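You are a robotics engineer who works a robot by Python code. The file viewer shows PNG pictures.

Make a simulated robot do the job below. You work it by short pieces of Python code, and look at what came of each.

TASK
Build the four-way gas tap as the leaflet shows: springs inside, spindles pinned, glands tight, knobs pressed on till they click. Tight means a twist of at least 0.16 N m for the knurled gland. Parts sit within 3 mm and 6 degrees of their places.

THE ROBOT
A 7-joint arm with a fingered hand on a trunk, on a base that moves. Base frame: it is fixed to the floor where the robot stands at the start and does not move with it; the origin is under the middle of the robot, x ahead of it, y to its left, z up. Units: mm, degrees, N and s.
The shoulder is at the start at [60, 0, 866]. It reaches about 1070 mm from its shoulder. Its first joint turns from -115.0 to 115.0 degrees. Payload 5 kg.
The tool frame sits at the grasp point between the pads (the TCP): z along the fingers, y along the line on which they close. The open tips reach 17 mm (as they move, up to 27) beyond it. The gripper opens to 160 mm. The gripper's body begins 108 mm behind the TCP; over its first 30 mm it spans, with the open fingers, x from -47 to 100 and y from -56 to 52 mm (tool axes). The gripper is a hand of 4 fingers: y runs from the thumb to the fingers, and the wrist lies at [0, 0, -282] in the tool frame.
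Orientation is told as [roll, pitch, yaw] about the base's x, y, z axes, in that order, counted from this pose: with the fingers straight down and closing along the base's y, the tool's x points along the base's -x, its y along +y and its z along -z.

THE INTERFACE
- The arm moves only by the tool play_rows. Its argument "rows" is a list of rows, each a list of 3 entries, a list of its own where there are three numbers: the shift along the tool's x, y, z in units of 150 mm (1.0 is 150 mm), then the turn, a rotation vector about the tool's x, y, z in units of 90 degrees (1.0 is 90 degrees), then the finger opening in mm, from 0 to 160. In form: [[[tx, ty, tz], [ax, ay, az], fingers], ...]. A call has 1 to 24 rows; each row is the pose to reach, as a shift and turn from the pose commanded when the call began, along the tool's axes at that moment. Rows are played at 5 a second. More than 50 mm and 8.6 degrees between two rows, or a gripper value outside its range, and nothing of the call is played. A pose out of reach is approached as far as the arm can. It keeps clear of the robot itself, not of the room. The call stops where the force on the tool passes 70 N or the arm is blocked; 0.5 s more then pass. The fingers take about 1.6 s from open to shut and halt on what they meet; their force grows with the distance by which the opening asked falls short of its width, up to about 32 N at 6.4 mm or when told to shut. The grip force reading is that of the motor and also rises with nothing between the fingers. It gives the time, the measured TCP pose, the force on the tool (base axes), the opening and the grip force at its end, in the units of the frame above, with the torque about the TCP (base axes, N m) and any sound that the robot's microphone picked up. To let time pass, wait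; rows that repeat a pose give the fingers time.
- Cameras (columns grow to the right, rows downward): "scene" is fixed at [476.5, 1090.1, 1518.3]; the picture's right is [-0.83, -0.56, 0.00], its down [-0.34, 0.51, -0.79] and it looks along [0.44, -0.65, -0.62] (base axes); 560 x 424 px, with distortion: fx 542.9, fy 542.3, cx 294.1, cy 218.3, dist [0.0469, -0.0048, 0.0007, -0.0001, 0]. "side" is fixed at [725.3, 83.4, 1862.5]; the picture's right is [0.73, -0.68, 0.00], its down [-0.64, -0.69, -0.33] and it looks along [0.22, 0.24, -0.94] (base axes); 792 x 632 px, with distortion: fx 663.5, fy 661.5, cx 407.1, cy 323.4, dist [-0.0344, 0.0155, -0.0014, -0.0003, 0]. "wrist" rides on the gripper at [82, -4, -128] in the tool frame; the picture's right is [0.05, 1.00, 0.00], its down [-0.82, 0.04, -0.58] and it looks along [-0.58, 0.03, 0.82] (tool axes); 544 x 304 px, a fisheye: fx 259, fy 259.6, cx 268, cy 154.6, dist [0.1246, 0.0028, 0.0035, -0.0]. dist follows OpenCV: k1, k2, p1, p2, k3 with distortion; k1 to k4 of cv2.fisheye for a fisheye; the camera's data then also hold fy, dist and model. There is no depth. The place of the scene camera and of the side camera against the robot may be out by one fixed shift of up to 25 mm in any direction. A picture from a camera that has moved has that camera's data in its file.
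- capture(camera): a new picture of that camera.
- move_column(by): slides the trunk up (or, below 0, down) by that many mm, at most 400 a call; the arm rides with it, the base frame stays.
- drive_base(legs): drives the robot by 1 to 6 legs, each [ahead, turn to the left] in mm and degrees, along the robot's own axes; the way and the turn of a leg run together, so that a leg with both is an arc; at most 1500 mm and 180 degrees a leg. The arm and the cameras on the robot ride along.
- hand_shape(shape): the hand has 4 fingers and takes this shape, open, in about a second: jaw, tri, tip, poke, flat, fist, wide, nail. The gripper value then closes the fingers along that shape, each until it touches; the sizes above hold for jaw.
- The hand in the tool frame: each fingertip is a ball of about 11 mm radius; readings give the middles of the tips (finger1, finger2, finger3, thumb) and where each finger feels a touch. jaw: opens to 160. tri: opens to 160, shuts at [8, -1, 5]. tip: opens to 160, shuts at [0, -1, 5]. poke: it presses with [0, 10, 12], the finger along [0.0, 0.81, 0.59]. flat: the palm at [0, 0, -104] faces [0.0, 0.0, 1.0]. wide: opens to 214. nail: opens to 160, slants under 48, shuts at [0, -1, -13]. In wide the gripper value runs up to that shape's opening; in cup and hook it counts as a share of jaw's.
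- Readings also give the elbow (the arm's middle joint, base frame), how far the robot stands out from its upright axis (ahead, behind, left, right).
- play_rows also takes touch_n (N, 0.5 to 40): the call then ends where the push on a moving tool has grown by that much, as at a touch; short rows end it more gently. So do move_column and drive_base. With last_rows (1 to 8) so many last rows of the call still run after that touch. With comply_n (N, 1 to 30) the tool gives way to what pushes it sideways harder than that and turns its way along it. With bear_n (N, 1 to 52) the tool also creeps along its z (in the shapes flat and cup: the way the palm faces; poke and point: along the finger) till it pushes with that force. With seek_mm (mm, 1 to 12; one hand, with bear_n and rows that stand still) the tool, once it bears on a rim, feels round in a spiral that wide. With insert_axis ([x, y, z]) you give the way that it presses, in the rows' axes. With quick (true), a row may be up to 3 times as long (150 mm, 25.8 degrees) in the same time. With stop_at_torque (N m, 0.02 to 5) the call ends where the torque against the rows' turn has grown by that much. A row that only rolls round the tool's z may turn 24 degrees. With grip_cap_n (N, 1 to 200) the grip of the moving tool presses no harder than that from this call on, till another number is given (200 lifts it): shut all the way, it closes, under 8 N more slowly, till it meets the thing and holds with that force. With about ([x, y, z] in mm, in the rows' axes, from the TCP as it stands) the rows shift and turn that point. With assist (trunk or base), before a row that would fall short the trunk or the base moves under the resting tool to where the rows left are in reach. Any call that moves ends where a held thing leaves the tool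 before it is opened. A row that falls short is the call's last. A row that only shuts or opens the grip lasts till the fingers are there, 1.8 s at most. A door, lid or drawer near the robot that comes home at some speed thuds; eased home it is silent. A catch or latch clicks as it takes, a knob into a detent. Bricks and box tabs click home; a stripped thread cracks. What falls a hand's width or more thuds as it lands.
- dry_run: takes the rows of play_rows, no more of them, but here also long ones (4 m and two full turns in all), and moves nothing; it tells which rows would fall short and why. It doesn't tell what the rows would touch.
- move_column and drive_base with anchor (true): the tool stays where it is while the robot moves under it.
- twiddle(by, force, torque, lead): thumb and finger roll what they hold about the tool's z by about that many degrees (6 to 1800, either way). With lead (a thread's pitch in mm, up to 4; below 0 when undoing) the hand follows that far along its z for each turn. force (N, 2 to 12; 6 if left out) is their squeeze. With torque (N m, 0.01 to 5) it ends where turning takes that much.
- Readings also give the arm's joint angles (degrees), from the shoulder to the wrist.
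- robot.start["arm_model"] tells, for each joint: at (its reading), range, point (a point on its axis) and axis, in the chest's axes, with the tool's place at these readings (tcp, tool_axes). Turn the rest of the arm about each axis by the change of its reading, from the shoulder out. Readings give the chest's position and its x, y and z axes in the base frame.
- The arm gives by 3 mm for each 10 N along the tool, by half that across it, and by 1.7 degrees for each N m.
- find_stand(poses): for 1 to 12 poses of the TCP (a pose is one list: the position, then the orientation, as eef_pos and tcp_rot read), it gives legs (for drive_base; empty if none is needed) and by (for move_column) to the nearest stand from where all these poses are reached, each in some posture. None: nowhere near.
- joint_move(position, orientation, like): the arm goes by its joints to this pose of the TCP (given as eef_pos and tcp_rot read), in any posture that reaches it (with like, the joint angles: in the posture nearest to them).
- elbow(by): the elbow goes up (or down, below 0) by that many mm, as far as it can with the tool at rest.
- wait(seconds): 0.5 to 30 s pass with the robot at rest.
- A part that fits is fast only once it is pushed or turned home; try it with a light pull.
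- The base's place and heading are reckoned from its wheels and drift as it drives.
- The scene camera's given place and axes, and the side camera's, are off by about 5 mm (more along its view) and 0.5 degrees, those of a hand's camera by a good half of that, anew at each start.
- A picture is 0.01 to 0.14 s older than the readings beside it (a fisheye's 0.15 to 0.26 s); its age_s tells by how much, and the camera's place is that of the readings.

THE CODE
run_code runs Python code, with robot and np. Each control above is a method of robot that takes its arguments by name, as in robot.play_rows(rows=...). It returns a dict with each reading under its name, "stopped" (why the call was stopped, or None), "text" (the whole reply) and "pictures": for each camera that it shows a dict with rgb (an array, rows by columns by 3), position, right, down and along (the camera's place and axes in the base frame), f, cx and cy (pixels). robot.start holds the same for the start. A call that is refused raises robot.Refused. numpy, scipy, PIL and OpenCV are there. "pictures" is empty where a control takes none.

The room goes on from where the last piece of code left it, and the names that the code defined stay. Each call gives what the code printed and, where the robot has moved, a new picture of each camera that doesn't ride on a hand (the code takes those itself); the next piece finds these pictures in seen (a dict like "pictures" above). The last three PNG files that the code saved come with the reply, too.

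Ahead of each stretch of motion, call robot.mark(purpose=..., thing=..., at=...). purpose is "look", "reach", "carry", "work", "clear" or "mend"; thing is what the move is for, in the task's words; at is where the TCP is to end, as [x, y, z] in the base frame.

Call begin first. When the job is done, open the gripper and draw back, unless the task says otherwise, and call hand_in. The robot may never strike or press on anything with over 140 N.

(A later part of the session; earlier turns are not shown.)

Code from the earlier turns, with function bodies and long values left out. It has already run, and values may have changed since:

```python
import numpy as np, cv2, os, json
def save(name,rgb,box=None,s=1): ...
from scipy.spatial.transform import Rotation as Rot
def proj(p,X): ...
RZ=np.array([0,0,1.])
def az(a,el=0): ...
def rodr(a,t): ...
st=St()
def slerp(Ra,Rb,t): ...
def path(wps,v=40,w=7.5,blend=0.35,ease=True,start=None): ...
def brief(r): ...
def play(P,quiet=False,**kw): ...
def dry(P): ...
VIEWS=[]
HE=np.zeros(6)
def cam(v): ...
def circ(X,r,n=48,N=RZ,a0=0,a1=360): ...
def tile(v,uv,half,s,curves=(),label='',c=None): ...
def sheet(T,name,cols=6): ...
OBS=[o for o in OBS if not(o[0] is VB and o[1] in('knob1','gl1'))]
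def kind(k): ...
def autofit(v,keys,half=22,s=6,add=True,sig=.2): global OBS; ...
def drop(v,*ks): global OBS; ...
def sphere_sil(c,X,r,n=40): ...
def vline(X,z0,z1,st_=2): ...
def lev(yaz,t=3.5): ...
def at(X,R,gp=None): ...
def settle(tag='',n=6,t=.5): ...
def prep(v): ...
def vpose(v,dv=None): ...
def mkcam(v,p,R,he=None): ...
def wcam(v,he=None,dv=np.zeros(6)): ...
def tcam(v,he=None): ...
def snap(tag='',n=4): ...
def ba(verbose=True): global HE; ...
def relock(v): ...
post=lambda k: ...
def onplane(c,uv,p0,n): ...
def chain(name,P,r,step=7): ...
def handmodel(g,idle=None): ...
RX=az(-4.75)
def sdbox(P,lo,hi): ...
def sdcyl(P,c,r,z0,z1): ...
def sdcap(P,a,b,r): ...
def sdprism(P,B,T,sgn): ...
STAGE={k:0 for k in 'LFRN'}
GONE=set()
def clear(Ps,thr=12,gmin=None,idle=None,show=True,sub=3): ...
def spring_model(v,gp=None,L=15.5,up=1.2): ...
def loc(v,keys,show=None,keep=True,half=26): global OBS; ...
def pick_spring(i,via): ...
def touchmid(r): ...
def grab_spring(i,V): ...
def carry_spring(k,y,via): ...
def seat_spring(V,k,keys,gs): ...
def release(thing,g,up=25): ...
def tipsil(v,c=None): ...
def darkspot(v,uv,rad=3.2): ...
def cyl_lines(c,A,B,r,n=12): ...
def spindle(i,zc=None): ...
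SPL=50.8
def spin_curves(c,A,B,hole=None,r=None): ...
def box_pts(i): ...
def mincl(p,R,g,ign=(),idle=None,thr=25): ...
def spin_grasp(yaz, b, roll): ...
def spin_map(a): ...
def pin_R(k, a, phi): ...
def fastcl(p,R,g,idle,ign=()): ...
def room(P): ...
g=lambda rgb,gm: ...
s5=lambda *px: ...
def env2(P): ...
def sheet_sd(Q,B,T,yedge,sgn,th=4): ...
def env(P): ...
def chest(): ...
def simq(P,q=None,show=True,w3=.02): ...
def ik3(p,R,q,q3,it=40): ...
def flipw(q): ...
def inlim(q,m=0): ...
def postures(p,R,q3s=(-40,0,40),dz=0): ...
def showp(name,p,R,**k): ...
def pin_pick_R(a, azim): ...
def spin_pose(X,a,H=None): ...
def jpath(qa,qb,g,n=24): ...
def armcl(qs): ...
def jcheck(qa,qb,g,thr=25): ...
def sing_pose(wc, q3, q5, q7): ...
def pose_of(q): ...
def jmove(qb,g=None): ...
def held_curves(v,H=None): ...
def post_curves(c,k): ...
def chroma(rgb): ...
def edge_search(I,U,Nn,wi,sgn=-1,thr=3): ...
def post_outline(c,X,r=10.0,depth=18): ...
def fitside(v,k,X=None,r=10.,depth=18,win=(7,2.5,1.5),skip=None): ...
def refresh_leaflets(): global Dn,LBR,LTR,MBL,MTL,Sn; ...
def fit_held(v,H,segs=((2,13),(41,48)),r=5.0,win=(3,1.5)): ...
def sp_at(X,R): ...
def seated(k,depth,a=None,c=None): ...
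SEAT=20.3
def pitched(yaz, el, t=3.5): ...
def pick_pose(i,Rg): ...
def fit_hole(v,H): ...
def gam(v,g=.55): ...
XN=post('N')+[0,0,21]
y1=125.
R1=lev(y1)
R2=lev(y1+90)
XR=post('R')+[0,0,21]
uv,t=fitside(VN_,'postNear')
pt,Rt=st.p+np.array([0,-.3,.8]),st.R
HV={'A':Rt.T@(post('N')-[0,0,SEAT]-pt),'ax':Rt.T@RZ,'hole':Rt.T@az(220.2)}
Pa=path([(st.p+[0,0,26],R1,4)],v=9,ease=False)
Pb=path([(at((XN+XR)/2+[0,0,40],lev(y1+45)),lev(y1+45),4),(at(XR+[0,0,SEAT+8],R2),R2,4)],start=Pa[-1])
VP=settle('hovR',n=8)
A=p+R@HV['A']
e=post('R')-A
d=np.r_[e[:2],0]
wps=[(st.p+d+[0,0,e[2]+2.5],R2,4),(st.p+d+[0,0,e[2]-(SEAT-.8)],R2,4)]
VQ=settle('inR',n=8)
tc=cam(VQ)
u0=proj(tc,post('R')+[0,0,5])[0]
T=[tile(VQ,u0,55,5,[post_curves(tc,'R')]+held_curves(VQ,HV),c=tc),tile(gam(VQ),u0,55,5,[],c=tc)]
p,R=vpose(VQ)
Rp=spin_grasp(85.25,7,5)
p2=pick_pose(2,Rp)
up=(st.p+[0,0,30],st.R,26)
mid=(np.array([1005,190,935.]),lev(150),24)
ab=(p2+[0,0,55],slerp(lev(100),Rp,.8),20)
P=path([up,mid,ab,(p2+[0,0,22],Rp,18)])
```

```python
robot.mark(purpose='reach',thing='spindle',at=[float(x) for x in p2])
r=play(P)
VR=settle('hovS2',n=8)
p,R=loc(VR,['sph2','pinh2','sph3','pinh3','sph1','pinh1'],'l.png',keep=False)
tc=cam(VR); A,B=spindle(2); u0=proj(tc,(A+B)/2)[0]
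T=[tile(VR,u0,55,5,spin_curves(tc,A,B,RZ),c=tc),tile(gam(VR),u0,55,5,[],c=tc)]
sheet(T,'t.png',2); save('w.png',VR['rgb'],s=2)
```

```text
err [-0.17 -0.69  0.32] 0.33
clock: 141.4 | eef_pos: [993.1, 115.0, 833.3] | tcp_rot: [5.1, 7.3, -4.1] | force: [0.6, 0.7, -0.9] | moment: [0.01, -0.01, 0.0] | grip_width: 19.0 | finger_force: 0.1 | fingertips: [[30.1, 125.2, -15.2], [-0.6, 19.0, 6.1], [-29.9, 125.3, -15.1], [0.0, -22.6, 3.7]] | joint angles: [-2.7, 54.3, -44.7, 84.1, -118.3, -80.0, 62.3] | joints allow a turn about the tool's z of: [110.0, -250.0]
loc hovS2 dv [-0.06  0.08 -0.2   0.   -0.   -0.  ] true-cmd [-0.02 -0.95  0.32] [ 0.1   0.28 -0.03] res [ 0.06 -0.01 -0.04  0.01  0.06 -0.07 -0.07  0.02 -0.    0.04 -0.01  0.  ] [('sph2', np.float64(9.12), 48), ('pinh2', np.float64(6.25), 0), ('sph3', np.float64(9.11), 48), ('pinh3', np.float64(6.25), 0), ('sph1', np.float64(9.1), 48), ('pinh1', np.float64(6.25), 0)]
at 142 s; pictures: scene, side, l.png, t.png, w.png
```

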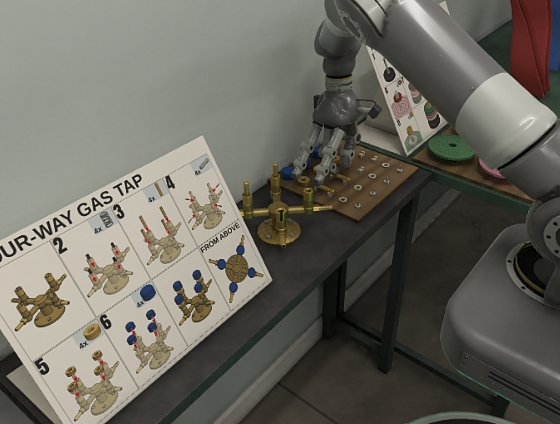

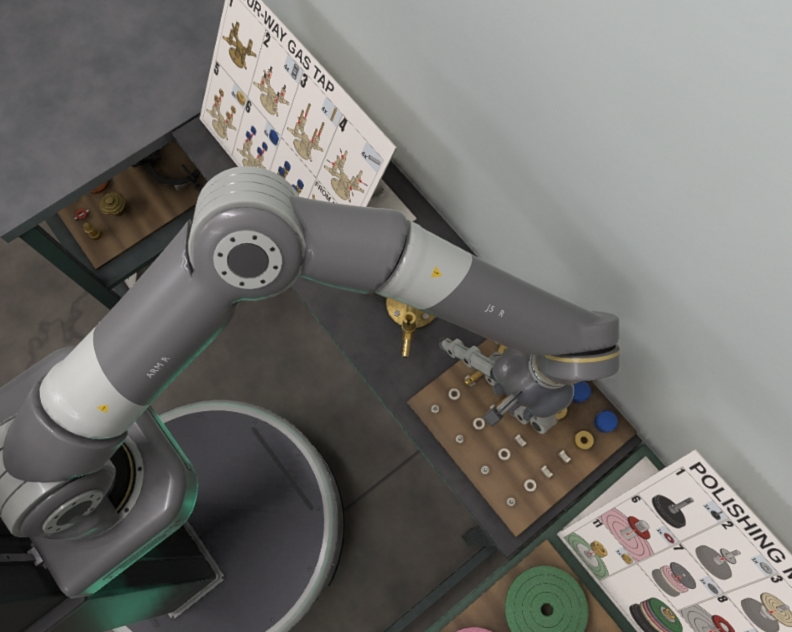

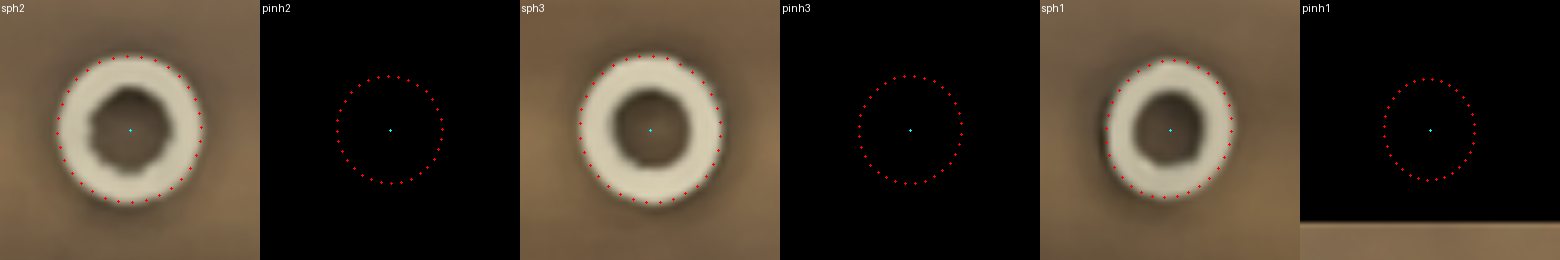

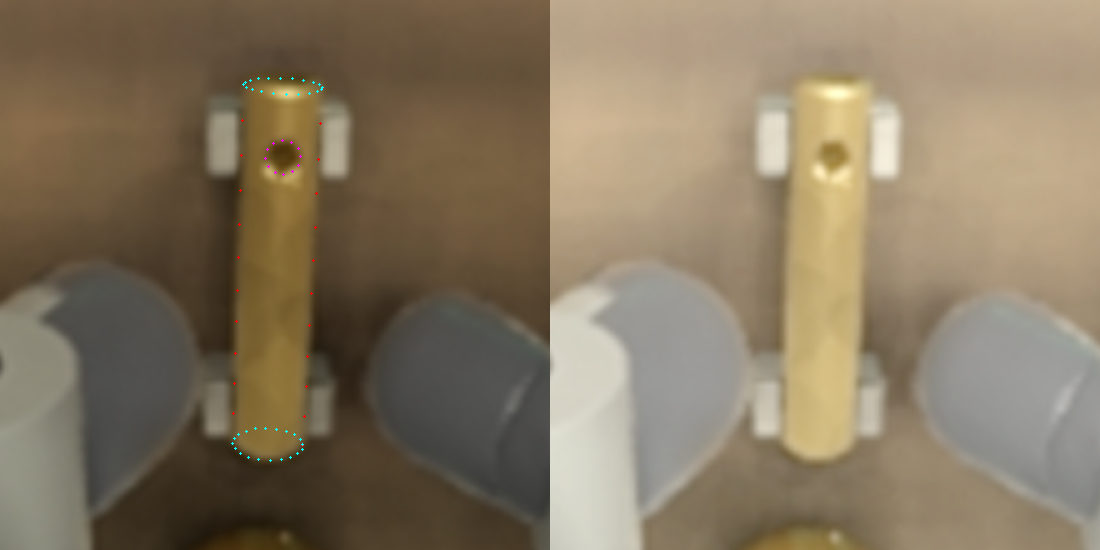

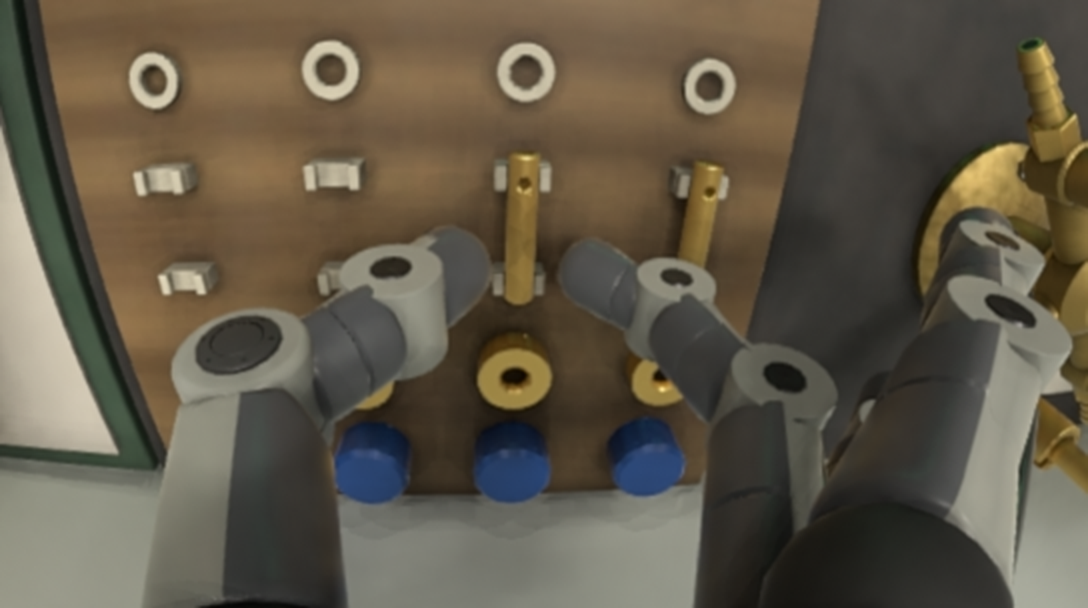

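```python
print([v['tag'] for v in VIEWS[-16:]])
pg=p2+[0,.7,.6]
P=path([(pg,Rp,18)],v=9)+[(pg,Rp,14),(pg,Rp,10),(pg,Rp,6.5)]
r=play(P,grip_cap_n=200)
VS=settle('gripS2',n=8)
p,R=loc(VS,['sph2','sph3','sph1'],None,keep=False)
A,B=spindle(2); H0={'A':R.T@(A-p),'ax':R.T@RX,'hole':R.T@RZ}; print(H0)
H1=fit_held(VS,H0); H2=fit_hole(VS,H1); print(H2)
tc=tcam(VS); u0=proj(tc,H1['A']+H1['ax']*20)[0]
T=[tile(VS,u0,55,5,spin_curves(tc,H1['A'],H1['A']+H1['ax']*SPL,H2['hole']),c=tc),tile(gam(VS),u0,55,5,[],c=tc)]
sheet(T,'t.png',2); brief(st.r)
```

```text
['sp4 in N', 'sp4 released', 'N regrip', 'N regripped', 'sp4 over F', 'sp4 in F', 'sp3 near', 'sp3 grip', 'hovN3', 'inN3', 'relN3', 'regN3', 'gripN3', 'hovR', 'inR', 'hovS2']
err [-0.27 -0.79  1.82] 0.34
clock: 144.3 | eef_pos: [993.0, 115.6, 813.4] | tcp_rot: [5.1, 7.3, -4.2] | force: [0.1, -0.6, 2.6] | mean force: [0.15, -0.3, 1.78] | moment: [0.0, 0.01, -0.03] | grip_width: 10.1 | finger_force: 4.7 | fingertips: [[30.0, 117.5, -10.0], [-0.3, 11.4, 5.6], [-29.7, 119.4, -9.8], [0.3, -14.7, 3.5]] | touch: [-, [0.0, 3.8, 7.9], -, [-1.0, -6.5, 7.9]] | joint angles: [-2.5, 56.0, -44.2, 84.3, -117.8, -77.9, 60.9] | joints allow a turn about the tool's z of: [110.0, -250.0]
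loc gripS2 dv [-0.36 -0.23 -0.22 -0.02 -0.   -0.02] true-cmd [ 0.32 -0.98  1.76] [ 0.01  0.25 -0.04] res [ 0.08 -0.03 -0.04 -0.01 -0.07  0.04] [('sph2', np.float64(9.07), 48), ('sph3', np.float64(9.1), 48), ('sph1', np.float64(9.14), 48)]
{'A': array([28.98, -1.09, 13.79]), 'ax': array([-0.99,  0.  , -0.13]), 'hole': array([ 0.13,  0.09, -0.99])}
held shift [0.46 0.19 0.14] 31 0.17
hole turn -0.6 along -0.3
{'A': array([28.98, -0.63, 13.79]), 'ax': array([-0.99, -0.  , -0.13]), 'hole': array([ 0.13,  0.1 , -0.99])}
clock: 144.8 | eef_pos: [993.1, 115.4, 813.7] | tcp_rot: [5.1, 7.2, -4.2] | force: [-1.0, -0.9, 3.2] | mean force: [-0.07, -0.42, 3.26] | moment: [-0.04, -0.01, 0.0] | grip_width: 7.9 | finger_force: 5.1 | fingertips: [[30.5, 115.5, -7.5], [-0.3, 11.4, 5.6], [-29.3, 117.2, -7.7], [0.3, -14.7, 3.5]] | touch: [-, [-0.3, 4.3, 8.3], -, [-0.8, -5.3, 8.9]] | joint angles: [-2.5, 56.0, -44.2, 84.3, -117.8, -77.9, 60.9]
at 145 s; pictures: scene, side, t.png
```

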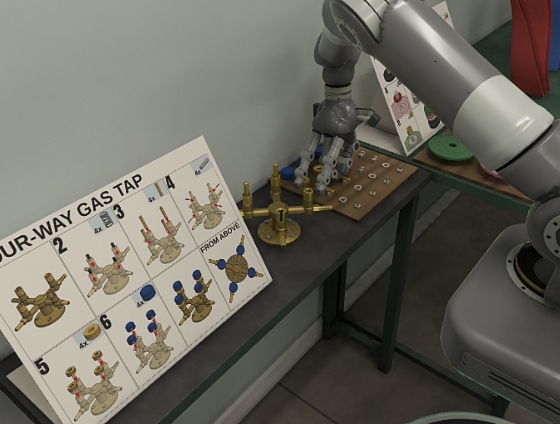

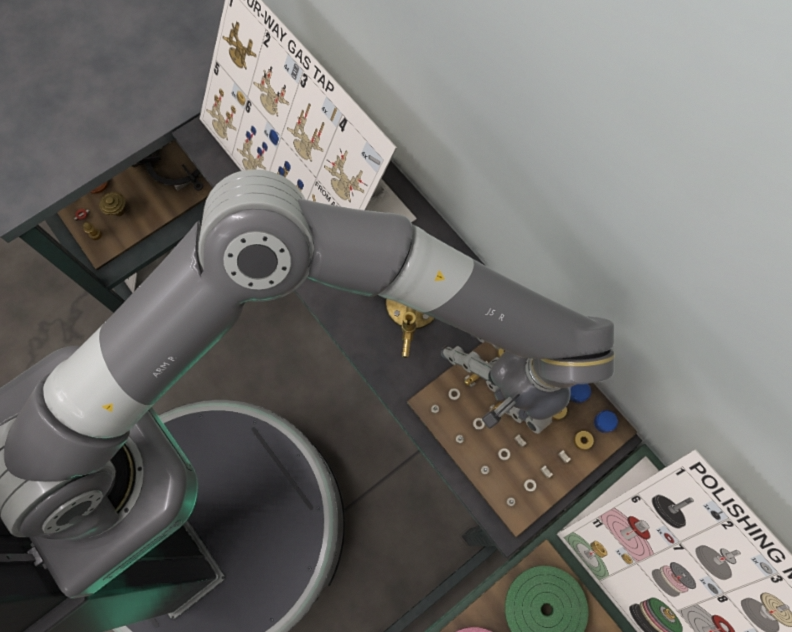

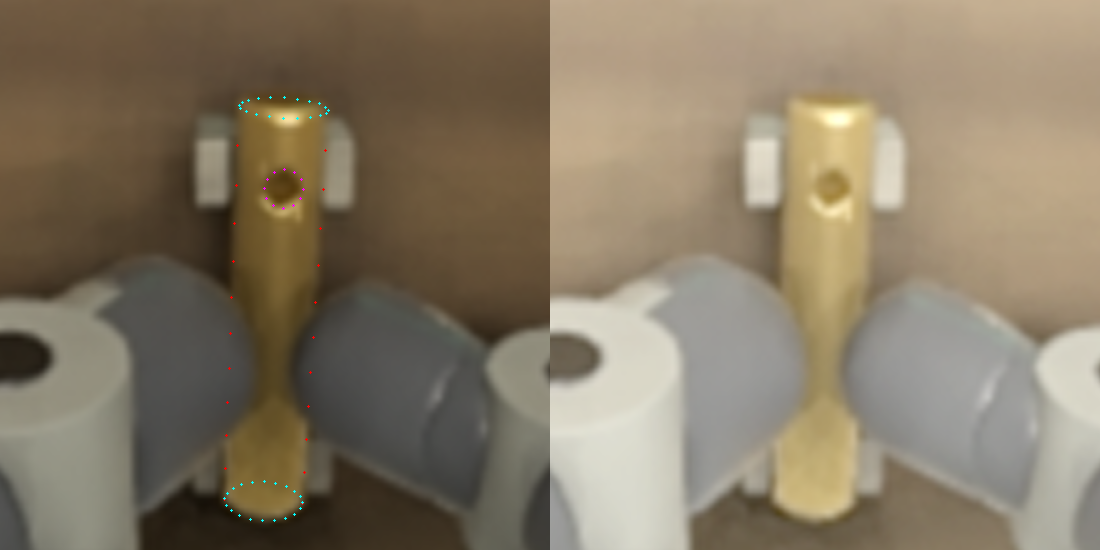

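```python
HOLD=H2; GONE.add('spindle2')
pH,RH=spin_pose(post('N')+[0,0,10],220.2)
print(pH,RH)
lift=(st.p+[0,0,30],st.R,4)
Rm=slerp(st.R,RH,.45)
P=path([lift,(np.array([960,190,915.]),Rm,4),(pH+[0,0,6]+az(225)*14,slerp(st.R,RH,.92),4),(pH,RH,4)])
clear(P,thr=18,gmin=8); print(len(P),dry(P))
for i,(p,R,g) in enumerate(P):
    S=np.array([p+R@(HOLD['A']+HOLD['ax']*s) for s in(0,25,50)]); E=env(S); k=min(E,key=lambda k:E[k].min()); print(i,np.round(p),k,round(E[k].min()-5,1))
```

```text
[950.36 298.07 924.55] [[-0.08 -0.72  0.69]
 [-0.09  0.7   0.71]
 [-0.99 -0.   -0.13]]
clear: tipT-cradle2 6.1@0, tipF-cradle2 7.7@0, tipT-board 11.7@0, tipF-board 13.0@0, idle-board 15.9@0, idle-cradle1 16.0@0, tipT-table 16.4@0, tipF-table 17.8@0, idle-spindle1 17.8@0
16 every row is in reach
fingertips at the last pose, as now bent (base frame): [[859.0, 370.0, 896.0], [945.0, 309.0, 924.0], [863.0, 376.0, 955.0], [963.0, 289.0, 924.0]]
0 [993. 116. 831.] cradle2 15.4
1 [989. 125. 850.] cradle2 33.2
2 [984. 137. 862.] cradle2 43.8
3 [979. 149. 874.] spindle1 53.6
4 [973. 161. 886.] spindle1 58.3
5 [968. 173. 897.] spindle1 65.4
6 [963. 185. 906.] spindle1 72.6
7 [959. 199. 913.] nozN 78.4
8 [956. 213. 918.] nozN 68.6
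9 [952. 228. 921.] nozN 58.9
10 [949. 243. 923.] postN 46.5
11 [946. 259. 926.] postN 31.6
12 [943. 274. 928.] postN 18.5
13 [942. 288. 930.] postN 10.5
14 [947. 295. 926.] postN 6.6
15 [950. 298. 925.] postN 5.0
at 145 s; pictures: scene, side
```

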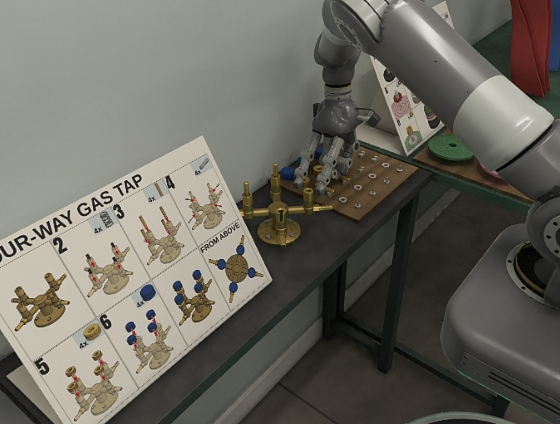

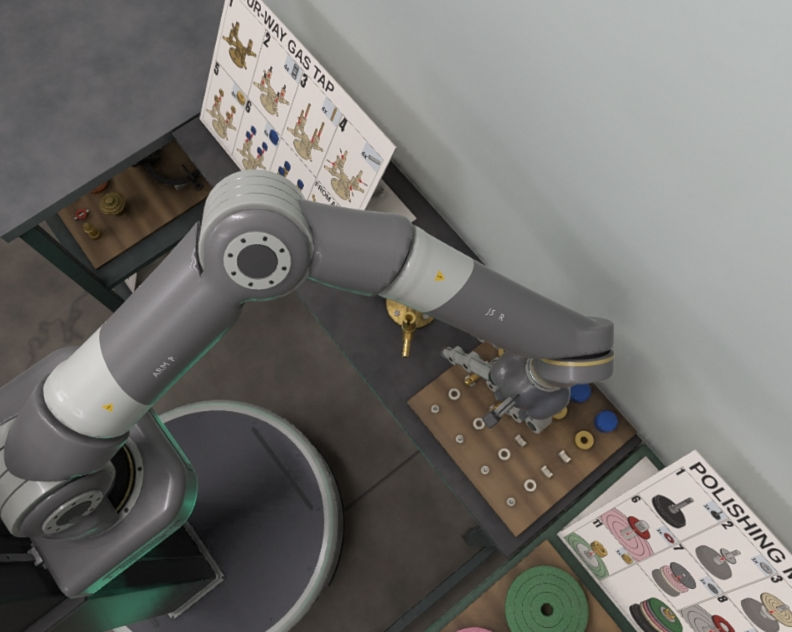

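```python
robot.mark(purpose='carry',thing='spindle',at=[float(x) for x in pH-[0,0,26]])
r=play([(st.p,st.R,4),(st.p+[0,0,5],st.R,4),(st.p+[0,0,14],st.R,4)],grip_cap_n=14)
t=r['touch']; print(t)
ok=r['finger_force']>6 and r['grip_width']>5.5
if ok:
    P=path([(st.p+[0,0,18],st.R,4),(np.array([960,190,915.]),Rm,4),(pH+[0,0,6]+az(225)*14,slerp(Rp,RH,.92),4),(pH,RH,4)])
    r=play(P)
    VT=settle('hovN2',n=8)
    H1=fit_held(VT,HOLD); H2=fit_hole(VT,H1); print(H2)
    T=[]
    for k in('postNear','postR','postL','postFar'):
        uv,t=fitside(VT,k); T.append(t); OBS.append((VT,k,uv,.3))
    sheet(T,'l.png',4); ba(False)
    p,R=vpose(VT); print('true-cmd',p-st.p,np.degrees(Rot.from_matrix(R@st.R.T).as_rotvec()))
    print('A',p+R@H2['A']-post('N'),'ax',R@H2['ax'],'hole az',np.degrees(np.arctan2(*(R@H2['hole'])[1::-1]))%360)
    tc=cam(VT); u0=proj(tc,post('N')+[0,0,20])[0]
    sheet([tile(VT,u0,55,5,[post_curves(tc,'N')]+held_curves(VT,H2),c=tc),tile(gam(VT),u0,55,5,[],c=tc)],'t.png',2)
```

```text
[resync] [0.63 0.41 0.22]
clock: 146.2 | eef_pos: [993.9, 116.8, 825.8] | tcp_rot: [5.1, 7.3, -4.2] | force: [0.2, 0.9, 0.5] | moment: [0.01, 0.03, 0.01] | grip_width: 4.0 | finger_force: 0.0 | fingertips: [[30.0, 122.4, -13.1], [-0.6, 11.5, 5.9], [-29.8, 125.1, -14.9], [0.1, -14.0, 3.7]] | joint angles: [-2.8, 54.9, -44.6, 84.3, -118.0, -79.1, 61.7] | joints allow a turn about the tool's z of: [110.0, -250.0] | stopped in row 3: the held thing left the tool; the commanded pose is now the measured one
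Traceback (most recent call last):
  File "code90", line 3, in <module>
    t=r['touch']; print(t)
      ~^^^^^^^^^
KeyError: 'touch'
at 146 s; pictures: scene, side
```

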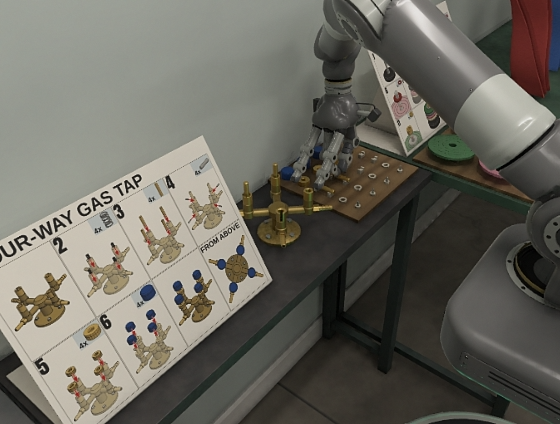

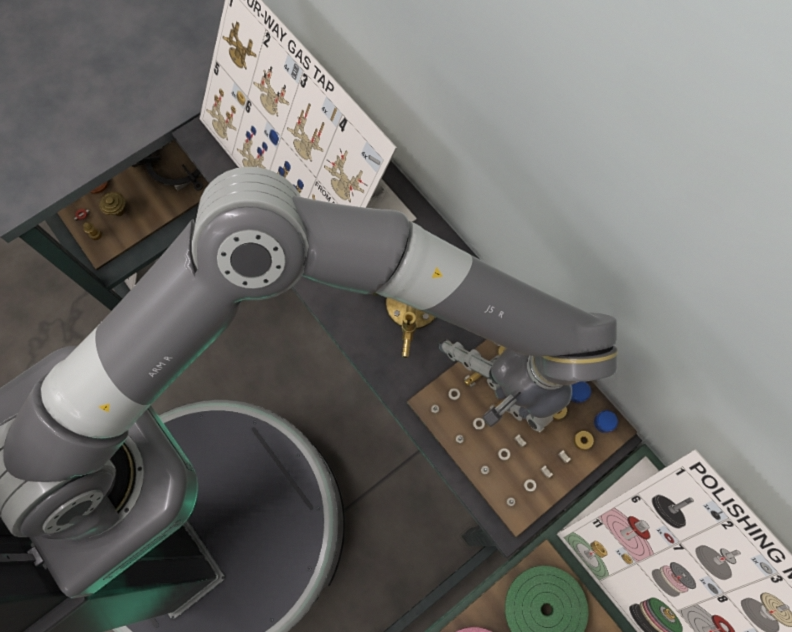

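```python
GONE.discard('spindle2')
VU=snap('slipS2',n=8)
p,R=loc(VU,['sph2','sph3','sph1'],None,keep=False)
tc=cam(VU); A,B=spindle(2); u0=proj(tc,(A+B)/2)[0]
T=[tile(VU,u0,55,5,spin_curves(tc,A,B,RZ),c=tc),tile(gam(VU),u0,55,5,[],c=tc)]
sheet(T,'t.png',2)
H0={'A':R.T@(A-p),'ax':R.T@RX,'hole':R.T@RZ}; fit_hole(VU,H0)
for v in VIEWS:
    if v['tag'] in('sp3 grip','gripS2') or 'sp4' in v['tag']: print(v['tag'],vpose(v)[0],v['cmd'][0],v['r'].get('fingertips'),v['r'].get('touch'))
```

```text
loc slipS2 dv [-1.13 -0.35  0.36 -0.01  0.01  0.02] true-cmd [-0.39 -1.02 -0.08] [-0.03 -0.05  0.01] res [ 0.    0.02 -0.03 -0.    0.02 -0.04] [('sph2', np.float64(9.09), 48), ('sph3', np.float64(9.08), 48), ('sph1', np.float64(9.1), 48)]
hole turn -5.6 along -0.38
sp4 near [983.38  -8.32 831.96] [983.76  -8.09 831.88] [[29.5, 124.4, -13.9], [-0.5, 19.6, 5.5], [-30.4, 123.6, -13.8], [-0.1, -23.0, 4.8]] None
sp4 grip [982.36  -8.43 810.34] [983.15  -8.24 809.86] [[30.1, 99.3, 1.7], [0.0, 12.4, 5.1], [-30.1, 98.2, 3.2], [-0.3, -14.4, 2.9]] None
sp4 over N [955.63 298.17 926.29] [955.01 299.07 925.47] [[30.2, 98.2, 4.1], [0.3, 11.1, 5.3], [-30.1, 94.0, 5.3], [-0.3, -14.4, 2.9]] None
sp4 in N [953.25 298.05 896.84] [953.95 298.34 897.37] [[30.2, 98.2, 4.1], [0.3, 11.1, 5.3], [-30.1, 94.0, 5.3], [-0.3, -14.4, 2.9]] None
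sp4 released [952.47 299.12 897.21] [953.95 298.34 897.37] [[30.0, 124.2, -15.3], [-0.1, 22.2, 6.1], [-29.8, 118.2, -10.1], [-0.6, -25.1, 3.5]] None
sp4 over F [1051.71  385.49  938.86] [1051.8   385.04  939.47] [[30.2, 94.9, 5.4], [0.2, 11.0, 5.6], [-30.1, 104.2, -0.4], [-0.1, -15.3, 3.0]] None
sp4 in F [1050.38  384.62  911.25] [1050.43  383.79  911.28] [[30.2, 94.9, 5.4], [0.2, 11.0, 5.6], [-30.1, 104.2, -0.4], [-0.1, -15.3, 3.0]] None
sp3 grip [988.59  53.48 810.89] [988.07  54.15 810.89] [[30.3, 104.7, -0.4], [0.2, 11.8, 4.5], [-30.5, 103.1, 1.3], [0.4, -14.2, 2.8]] None
gripS2 [993.59 115.41 813.34] [993.27 116.39 811.58] [[30.5, 115.5, -7.5], [-0.3, 11.4, 5.6], [-29.3, 117.2, -7.7], [0.3, -14.7, 3.5]] None
at 146 s; pictures: t.png
```

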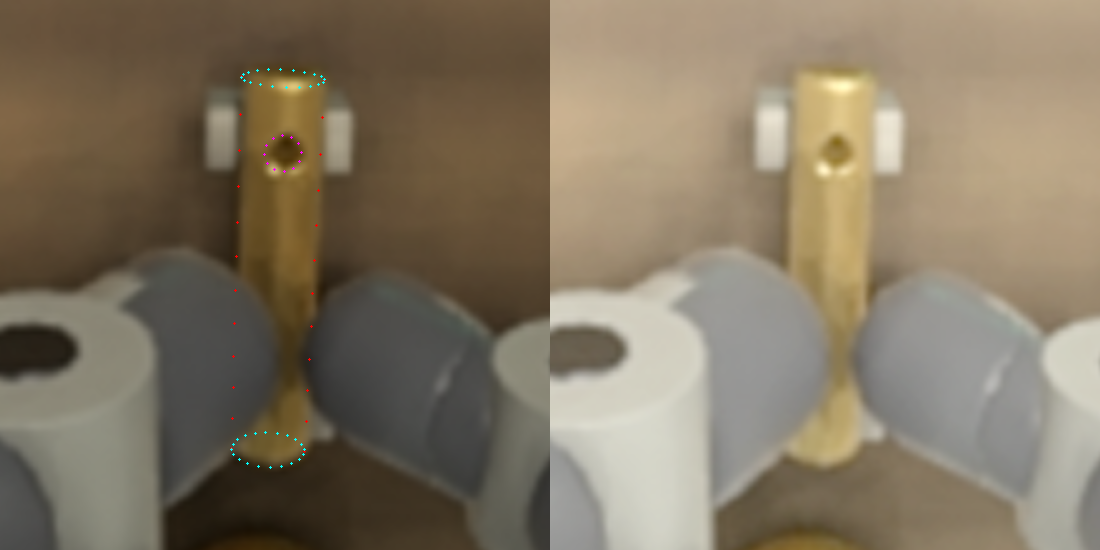

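```python
pg=p2+[0,.6,-1.4]
robot.mark(purpose='mend',thing='spindle',at=[float(x) for x in pg])
P=[(st.p,Rp,17)]+path([(pg,Rp,18)],v=8,start=(st.p,Rp,17))+[(pg,Rp,14),(pg,Rp,10),(pg,Rp,6.5)]
r=play(P,grip_cap_n=200)
VS=settle('gripS2b',n=8)
p,R=loc(VS,['sph2','sph3','sph1'],None,keep=False); print(p)
A,B=spindle(2); H0={'A':R.T@(A-p),'ax':R.T@RX,'hole':R.T@RZ}; print(H0)
H1=fit_held(VS,H0); H2=fit_hole(VS,H1); print(H2)
tc=tcam(VS); u0=proj(tc,H1['A']+H1['ax']*20)[0]
T=[tile(VS,u0,55,5,spin_curves(tc,H1['A'],H1['A']+H1['ax']*SPL,H2['hole']),c=tc),tile(gam(VS),u0,55,5,[],c=tc)]
sheet(T,'t.png',2); brief(st.r)
```

```text
err [ 1.03 -0.79  1.02] 0.09
clock: 148.8 | eef_pos: [994.3, 115.5, 810.6] | tcp_rot: [5.0, 6.9, -4.1] | force: [-0.2, -0.2, 2.0] | mean force: [0.09, 0.85, 0.85] | moment: [-0.01, 0.02, 0.02] | grip_width: 12.0 | finger_force: 31.3 | fingertips: [[29.6, 106.1, 0.0], [0.1, 10.5, 3.5], [-30.4, 102.0, 1.2], [-0.3, -14.8, 1.4]] | touch: [-, [-0.1, 3.8, 4.9], -, [0.1, -5.5, 6.0]] | joint angles: [-2.6, 56.1, -44.2, 84.8, -117.5, -77.2, 60.0] | joints allow a turn about the tool's z of: [110.0, -250.0]
loc gripS2b dv [ 0.01  0.23 -0.65 -0.01 -0.01 -0.04] true-cmd [ 0.08 -1.05  0.6 ] [-0.03 -0.05  0.  ] res [ 0.05 -0.1   0.01  0.01 -0.06  0.09] [('sph2', np.float64(9.06), 48), ('sph3', np.float64(9.1), 48), ('sph1', np.float64(9.12), 48)]
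[993.35 115.25 810.18]
{'A': array([29.21, -0.59, 10.5 ]), 'ax': array([-0.99, -0.  , -0.12]), 'hole': array([ 0.12,  0.09, -0.99])}
held shift [ 0.27 -0.91  0.29] 23 0.3
hole turn 18.7 along -0.58
{'A': array([29.21, -0.33, 10.5 ]), 'ax': array([-0.99, -0.02, -0.12]), 'hole': array([ 0.12, -0.24, -0.96])}
clock: 149.3 | eef_pos: [994.3, 115.4, 810.7] | tcp_rot: [5.0, 6.9, -4.1] | force: [0.3, 0.8, 0.8] | mean force: [0.46, 0.51, 1.36] | moment: [-0.01, -0.05, 0.0] | grip_width: 11.9 | finger_force: 28.1 | fingertips: [[29.3, 102.7, 2.8], [0.0, 10.2, 2.9], [-30.2, 94.0, 4.7], [-0.3, -14.8, 1.4]] | touch: [-, [-0.2, 4.8, 5.5], -, [1.0, -5.9, 5.9]] | joint angles: [-2.6, 56.1, -44.2, 84.8, -117.5, -77.2, 60.0]
at 149 s; pictures: scene, side, t.png
```

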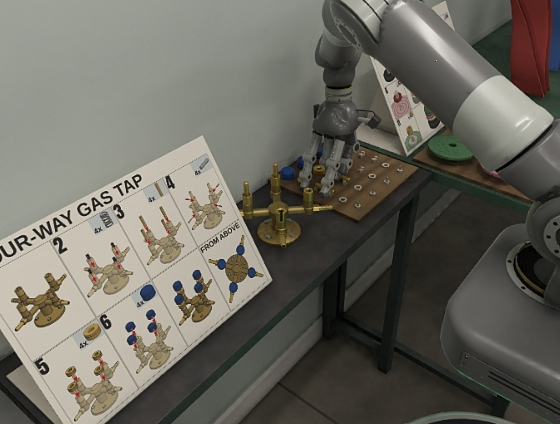

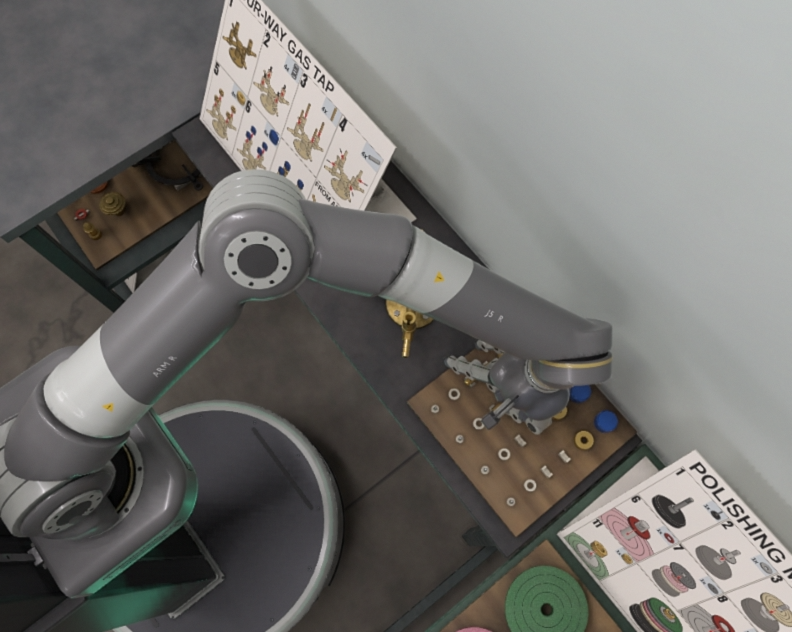

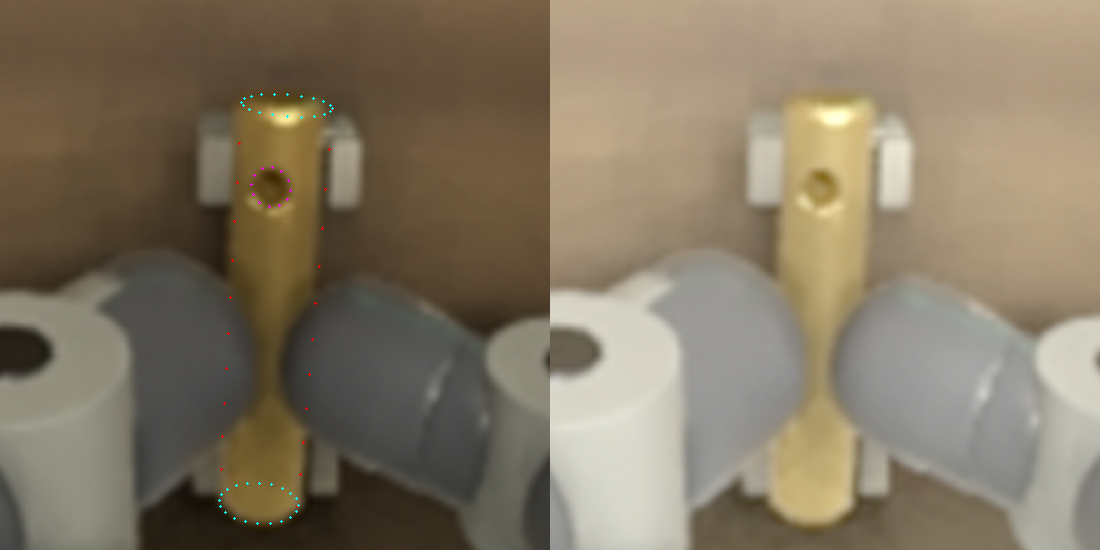

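```python
HOLD={'A':np.array([29.2,-1.4,9.8]),'ax':np.array([-.993,0,-.12]),'hole':np.array([.12,-.08,-.99])}
for k in('ax','hole'): HOLD[k]/=np.linalg.norm(HOLD[k])
HOLD['hole']-=HOLD['ax']*(HOLD['ax']@HOLD['hole']); HOLD['hole']/=np.linalg.norm(HOLD['hole'])
GONE.add('spindle2')
pH,RH=spin_pose(post('N')+[0,0,10],220.2); Rm=slerp(Rp,RH,.45)
robot.mark(purpose='carry',thing='spindle',at=[float(x) for x in pH-[0,0,26]])
P=[(st.p+[0,0,5],st.R,4)]+path([(st.p+[0,0,30],st.R,4),(np.array([960,190,915.]),Rm,4),(pH+[0,0,6]+az(220)*14,slerp(Rp,RH,.92),4),(pH,RH,4)],start=(st.p+[0,0,5],st.R,4))
o=clear(P,thr=14,gmin=8); d=dry(P); print(d)
assert 'every row' in d
r=play(P,grip_cap_n=17)
if not r['stopped']:
    VT=settle('hovN2',n=8)
    H1=fit_held(VT,HOLD); H2=fit_hole(VT,H1); print(H2)
    T=[]
    for k in('postNear','postR','postL','postFar'):
        uv,t=fitside(VT,k); T.append(t); OBS.append((VT,k,uv,.3))
    sheet(T,'l.png',4); ba(False)
    p,R=vpose(VT); print('true-cmd',p-st.p,np.degrees(Rot.from_matrix(R@st.R.T).as_rotvec()))
    print('A',p+R@H2['A']-post('N'),'ax',R@H2['ax'],'hole az',np.degrees(np.arctan2(*(R@H2['hole'])[1::-1]))%360)
    tc=cam(VT); u0=proj(tc,post('N')+[0,0,20])[0]
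    sheet([tile(VT,u0,55,5,[post_curves(tc,'N')]+held_curves(VT,H2),c=tc),tile(gam(VT),u0,55,5,[],c=tc)],'t.png',2)
```

```text
clear: tipT-cradle2 2.4@0, tipF-cradle2 3.7@0, tipT-board 5.0@0, tipF-board 6.3@0, idle-board 9.3@0, tipT-table 9.7@0, tipF-table 11.1@0, idle-cradle1 12.6@0
every row is in reach
fingertips at the last pose, as now bent (base frame): [[890.0, 384.0, 893.0], [947.0, 312.0, 923.0], [902.0, 383.0, 953.0], [962.0, 291.0, 924.0]]
err [-1.82 -0.63 -1.43] 0.24
clock: 152.9 | eef_pos: [950.2, 301.6, 922.8] | tcp_rot: [-1.7, -83.2, 37.2] | force: [-0.3, 0.1, 0.2] | moment: [0.0, 0.01, -0.04] | grip_width: 10.9 | finger_force: 17.1 | fingertips: [[29.3, 102.7, 2.8], [-0.8, 9.8, 4.5], [-29.7, 94.2, 3.7], [-0.3, -15.2, 2.9]] | touch: [-, [-0.1, 3.3, 6.2], -, [0.4, -6.4, 6.8]] | joint angles: [31.7, 42.9, -11.6, 133.4, -44.6, -109.8, -49.2] | joints allow a turn about the tool's z of: [240.0, -170.0]
held shift [-0.25 -0.23 -0.29] 24 0.09
hole turn -2.8 along -1.29
{'A': array([29.2 , -1.65,  9.8 ]), 'ax': array([-0.99,  0.  , -0.12]), 'hole': array([ 0.12, -0.03, -0.99])}
postNear shift [-0.05 -1.42 -0.16] 25 0.14
postR shift [-0.46 -0.66 -0.24] 27 0.1
postL shift [-0.32 -1.37 -0.51] 28 0.13
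postFar shift [-24.84 319.61   0.  ] 0 0.0
true-cmd [-1.63 -1.64 -0.78] [-0.14 -0.02 -0.14]
A [-1.51 -1.98  9.32] ax [-0.  0.  1.] hole az 217.26469344197926
at 153 s; pictures: scene, side, l.png, t.png
```

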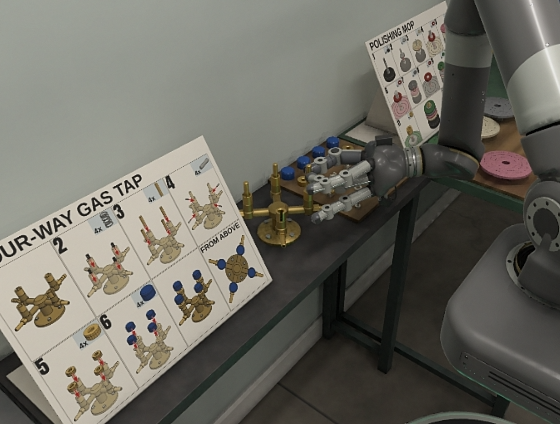

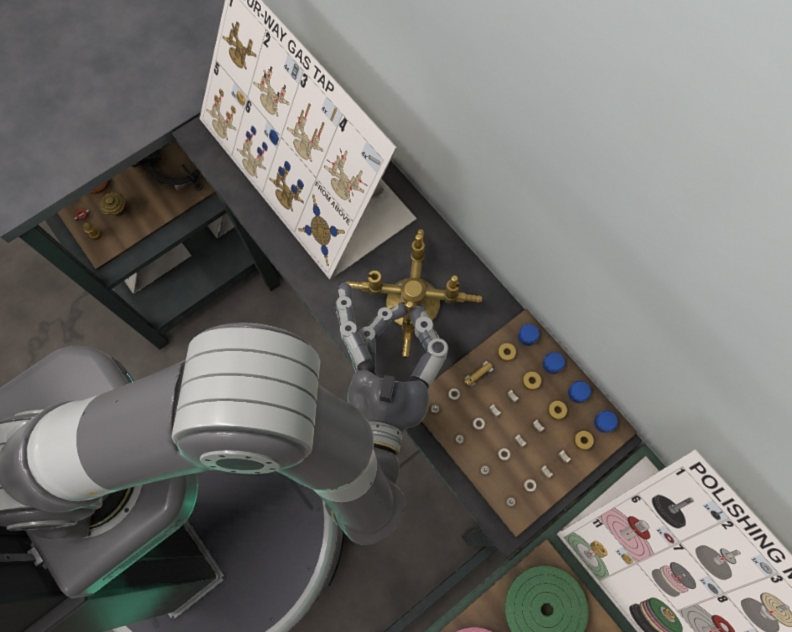

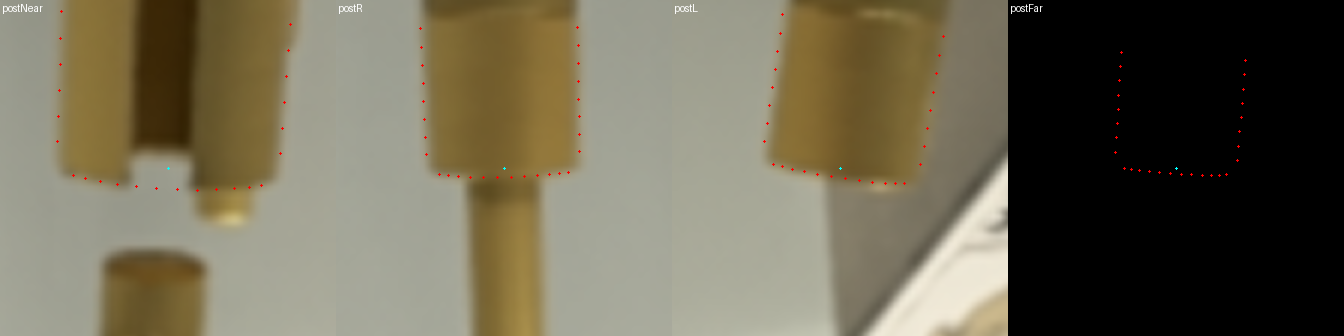

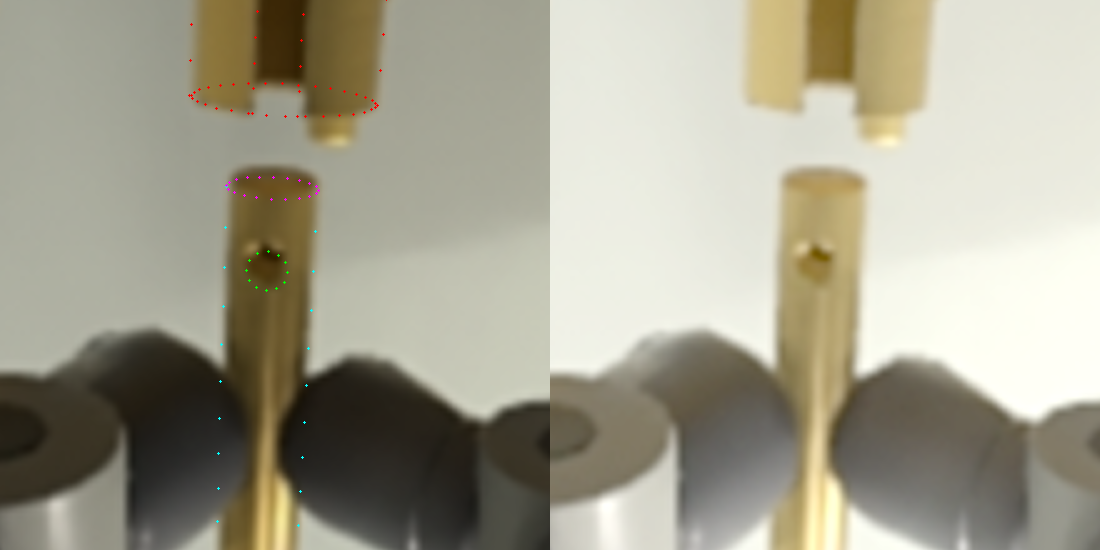

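```python
OBS[:]=[o for o in OBS if not (o[0] is VT and o[1]=='postFar')]
ba(False)
p,R=vpose(VT); print('true-cmd',p-st.p,np.degrees(Rot.from_matrix(R@st.R.T).as_rotvec()), VT['tcp']-st.p, VT['pm']-st.p)
print('A',p+R@H2['A']-post('N'),'ax',R@H2['ax'])
print({k:post(k) for k in 'FRLN'},HE)
print([(v['tag'],np.round(vpose(v)[0]-v['cmd'][0],1).tolist()) for v in VIEWS[-30:]])
```

```text
true-cmd [-1.62 -1.66 -0.73] [-0.12 -0.06 -0.18] [-1.32 -0.83 -1.63] [-1.44 -1.7  -1.32]
A [-1.48 -1.99  9.37] ax [-0.  0.  1.]
{'F': array([1052.87,  384.72,  883.94]), 'R': array([1045.34,  297.26,  883.92]), 'L': array([965.41, 392.19, 883.94]), 'N': array([957.94, 304.77, 883.97])} [-1.92  3.1   1.76  0.1  -0.39 -0.1 ]
[('spr3 near', [0.4, -0.5, -0.8]), ('spr over R', [-0.9, 0.8, -0.2]), ('spr in R', [0.1, -0.2, 0.1]), ('spr4 near', [-0.4, -0.6, -0.3]), ('spr over N', [0.2, -0.1, 1.4]), ('spr in N', [0.3, -0.5, -0.2]), ('after spr4', [0.9, -0.3, -0.2]), ('sp4 near', [-0.5, -0.2, 0.1]), ('sp4 grip', [-0.9, -0.2, 0.5]), ('sp4 over N', [0.6, -1.0, 0.7]), ('sp4 in N', [-0.7, -0.3, -0.5]), ('sp4 released', [-1.4, 0.7, -0.2]), ('N regrip', [0.6, -0.4, 0.3]), ('N regripped', [0.9, -0.4, -0.1]), ('sp4 over F', [-0.0, 0.4, -0.6]), ('sp4 in F', [-0.1, 0.8, -0.0]), ('sp3 near', [0.7, 0.8, -0.3]), ('sp3 grip', [0.5, -0.7, -0.0]), ('hovN3', [-0.2, -1.9, 0.6]), ('inN3', [-0.4, -1.4, 0.0]), ('relN3', [-0.3, -1.3, 0.1]), ('regN3', [0.0, -1.0, 1.0]), ('gripN3', [0.1, -0.6, 1.2]), ('hovR', [-1.3, -0.5, 0.1]), ('inR', [0.0, 0.1, 0.9]), ('hovS2', [-0.0, -1.0, 0.3]), ('gripS2', [0.3, -1.0, 1.8]), ('slipS2', [-0.4, -1.0, -0.1]), ('gripS2b', [0.1, -1.0, 0.6]), ('hovN2', [-1.6, -1.7, -0.7])]
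at 153 s; pictures: none, as the robot has not moved
```

```python
HOLD=H2
off=np.array([0.9,1.3,.6])
Rn=rodr(RZ,np.radians(1.5))@st.R
X=post('N')+off
wps=[(sp_at(X+[0,0,3.5],Rn),Rn,4),(sp_at(X+[0,0,-16],Rn),Rn,4)]
robot.mark(purpose='carry',thing='spindle',at=[float(x) for x in wps[-1][0]])
P=path(wps,v=4,blend=.2)
r=play(P,touch_n=4)
if not r['stopped']:
    r=release('spindle',24); STAGE['N']=1
VM=settle('relN2',n=10,t=.5)
uv,t=fitside(VM,'postNear')
tc=cam(VM); tc=dict(tc); d=uv-proj(tc,post('N'))[0]; tc['cx']+=d[0]; tc['cy']+=d[1]
u0=proj(tc,post('N')+[0,0,2])[0]
T=[tile(VM,u0,55,5,[post_curves(tc,'N')]+seated('N',SEAT,c=tc),c=tc),tile(gam(VM),u0,55,5,[],c=tc)]
sheet(T,'t.png',2); brief(st.r)
```

```text
[resync] [-1.68 -1.43 15.66]
clock: 154.8 | eef_pos: [951.2, 302.2, 914.4] | tcp_rot: [-0.8, -83.1, 37.7] | force: [-0.3, 0.4, 0.4] | moment: [-0.04, -0.01, 0.01] | grip_width: 10.8 | finger_force: 16.9 | fingertips: [[29.3, 102.7, 2.8], [-0.8, 9.8, 4.5], [-29.7, 94.2, 3.7], [-0.3, -15.2, 2.9]] | touch: [-, [0.3, 3.1, 7.1], -, [-0.5, -5.8, 6.8]] | joint angles: [31.6, 44.6, -11.4, 131.8, -45.6, -110.0, -49.2] | joints allow a turn about the tool's z of: [240.0, -170.0] | stopped in row 5: the force on the tool changed by as much as was asked; the commanded pose now lies on the row's line, as far along as the tool got
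postNear shift [-0.51  0.5  -0.18] 26 0.09
clock: 155.4 | eef_pos: [951.2, 302.3, 914.5] | tcp_rot: [-0.8, -83.1, 37.7] | force: [0.4, -0.1, 0.4] | mean force: [-0.24, -0.26, 0.31] | moment: [0.01, -0.02, 0.01] | grip_width: 10.8 | finger_force: 17.2 | fingertips: [[29.3, 102.7, 2.8], [-0.8, 9.8, 4.5], [-29.7, 94.2, 3.7], [-0.3, -15.2, 2.9]] | touch: [-, [-0.5, 3.3, 6.8], -, [-1.0, -6.0, 6.5]] | joint angles: [31.6, 44.5, -11.4, 131.8, -45.6, -110.0, -49.2]
at 155 s; pictures: scene, side, t.png
```

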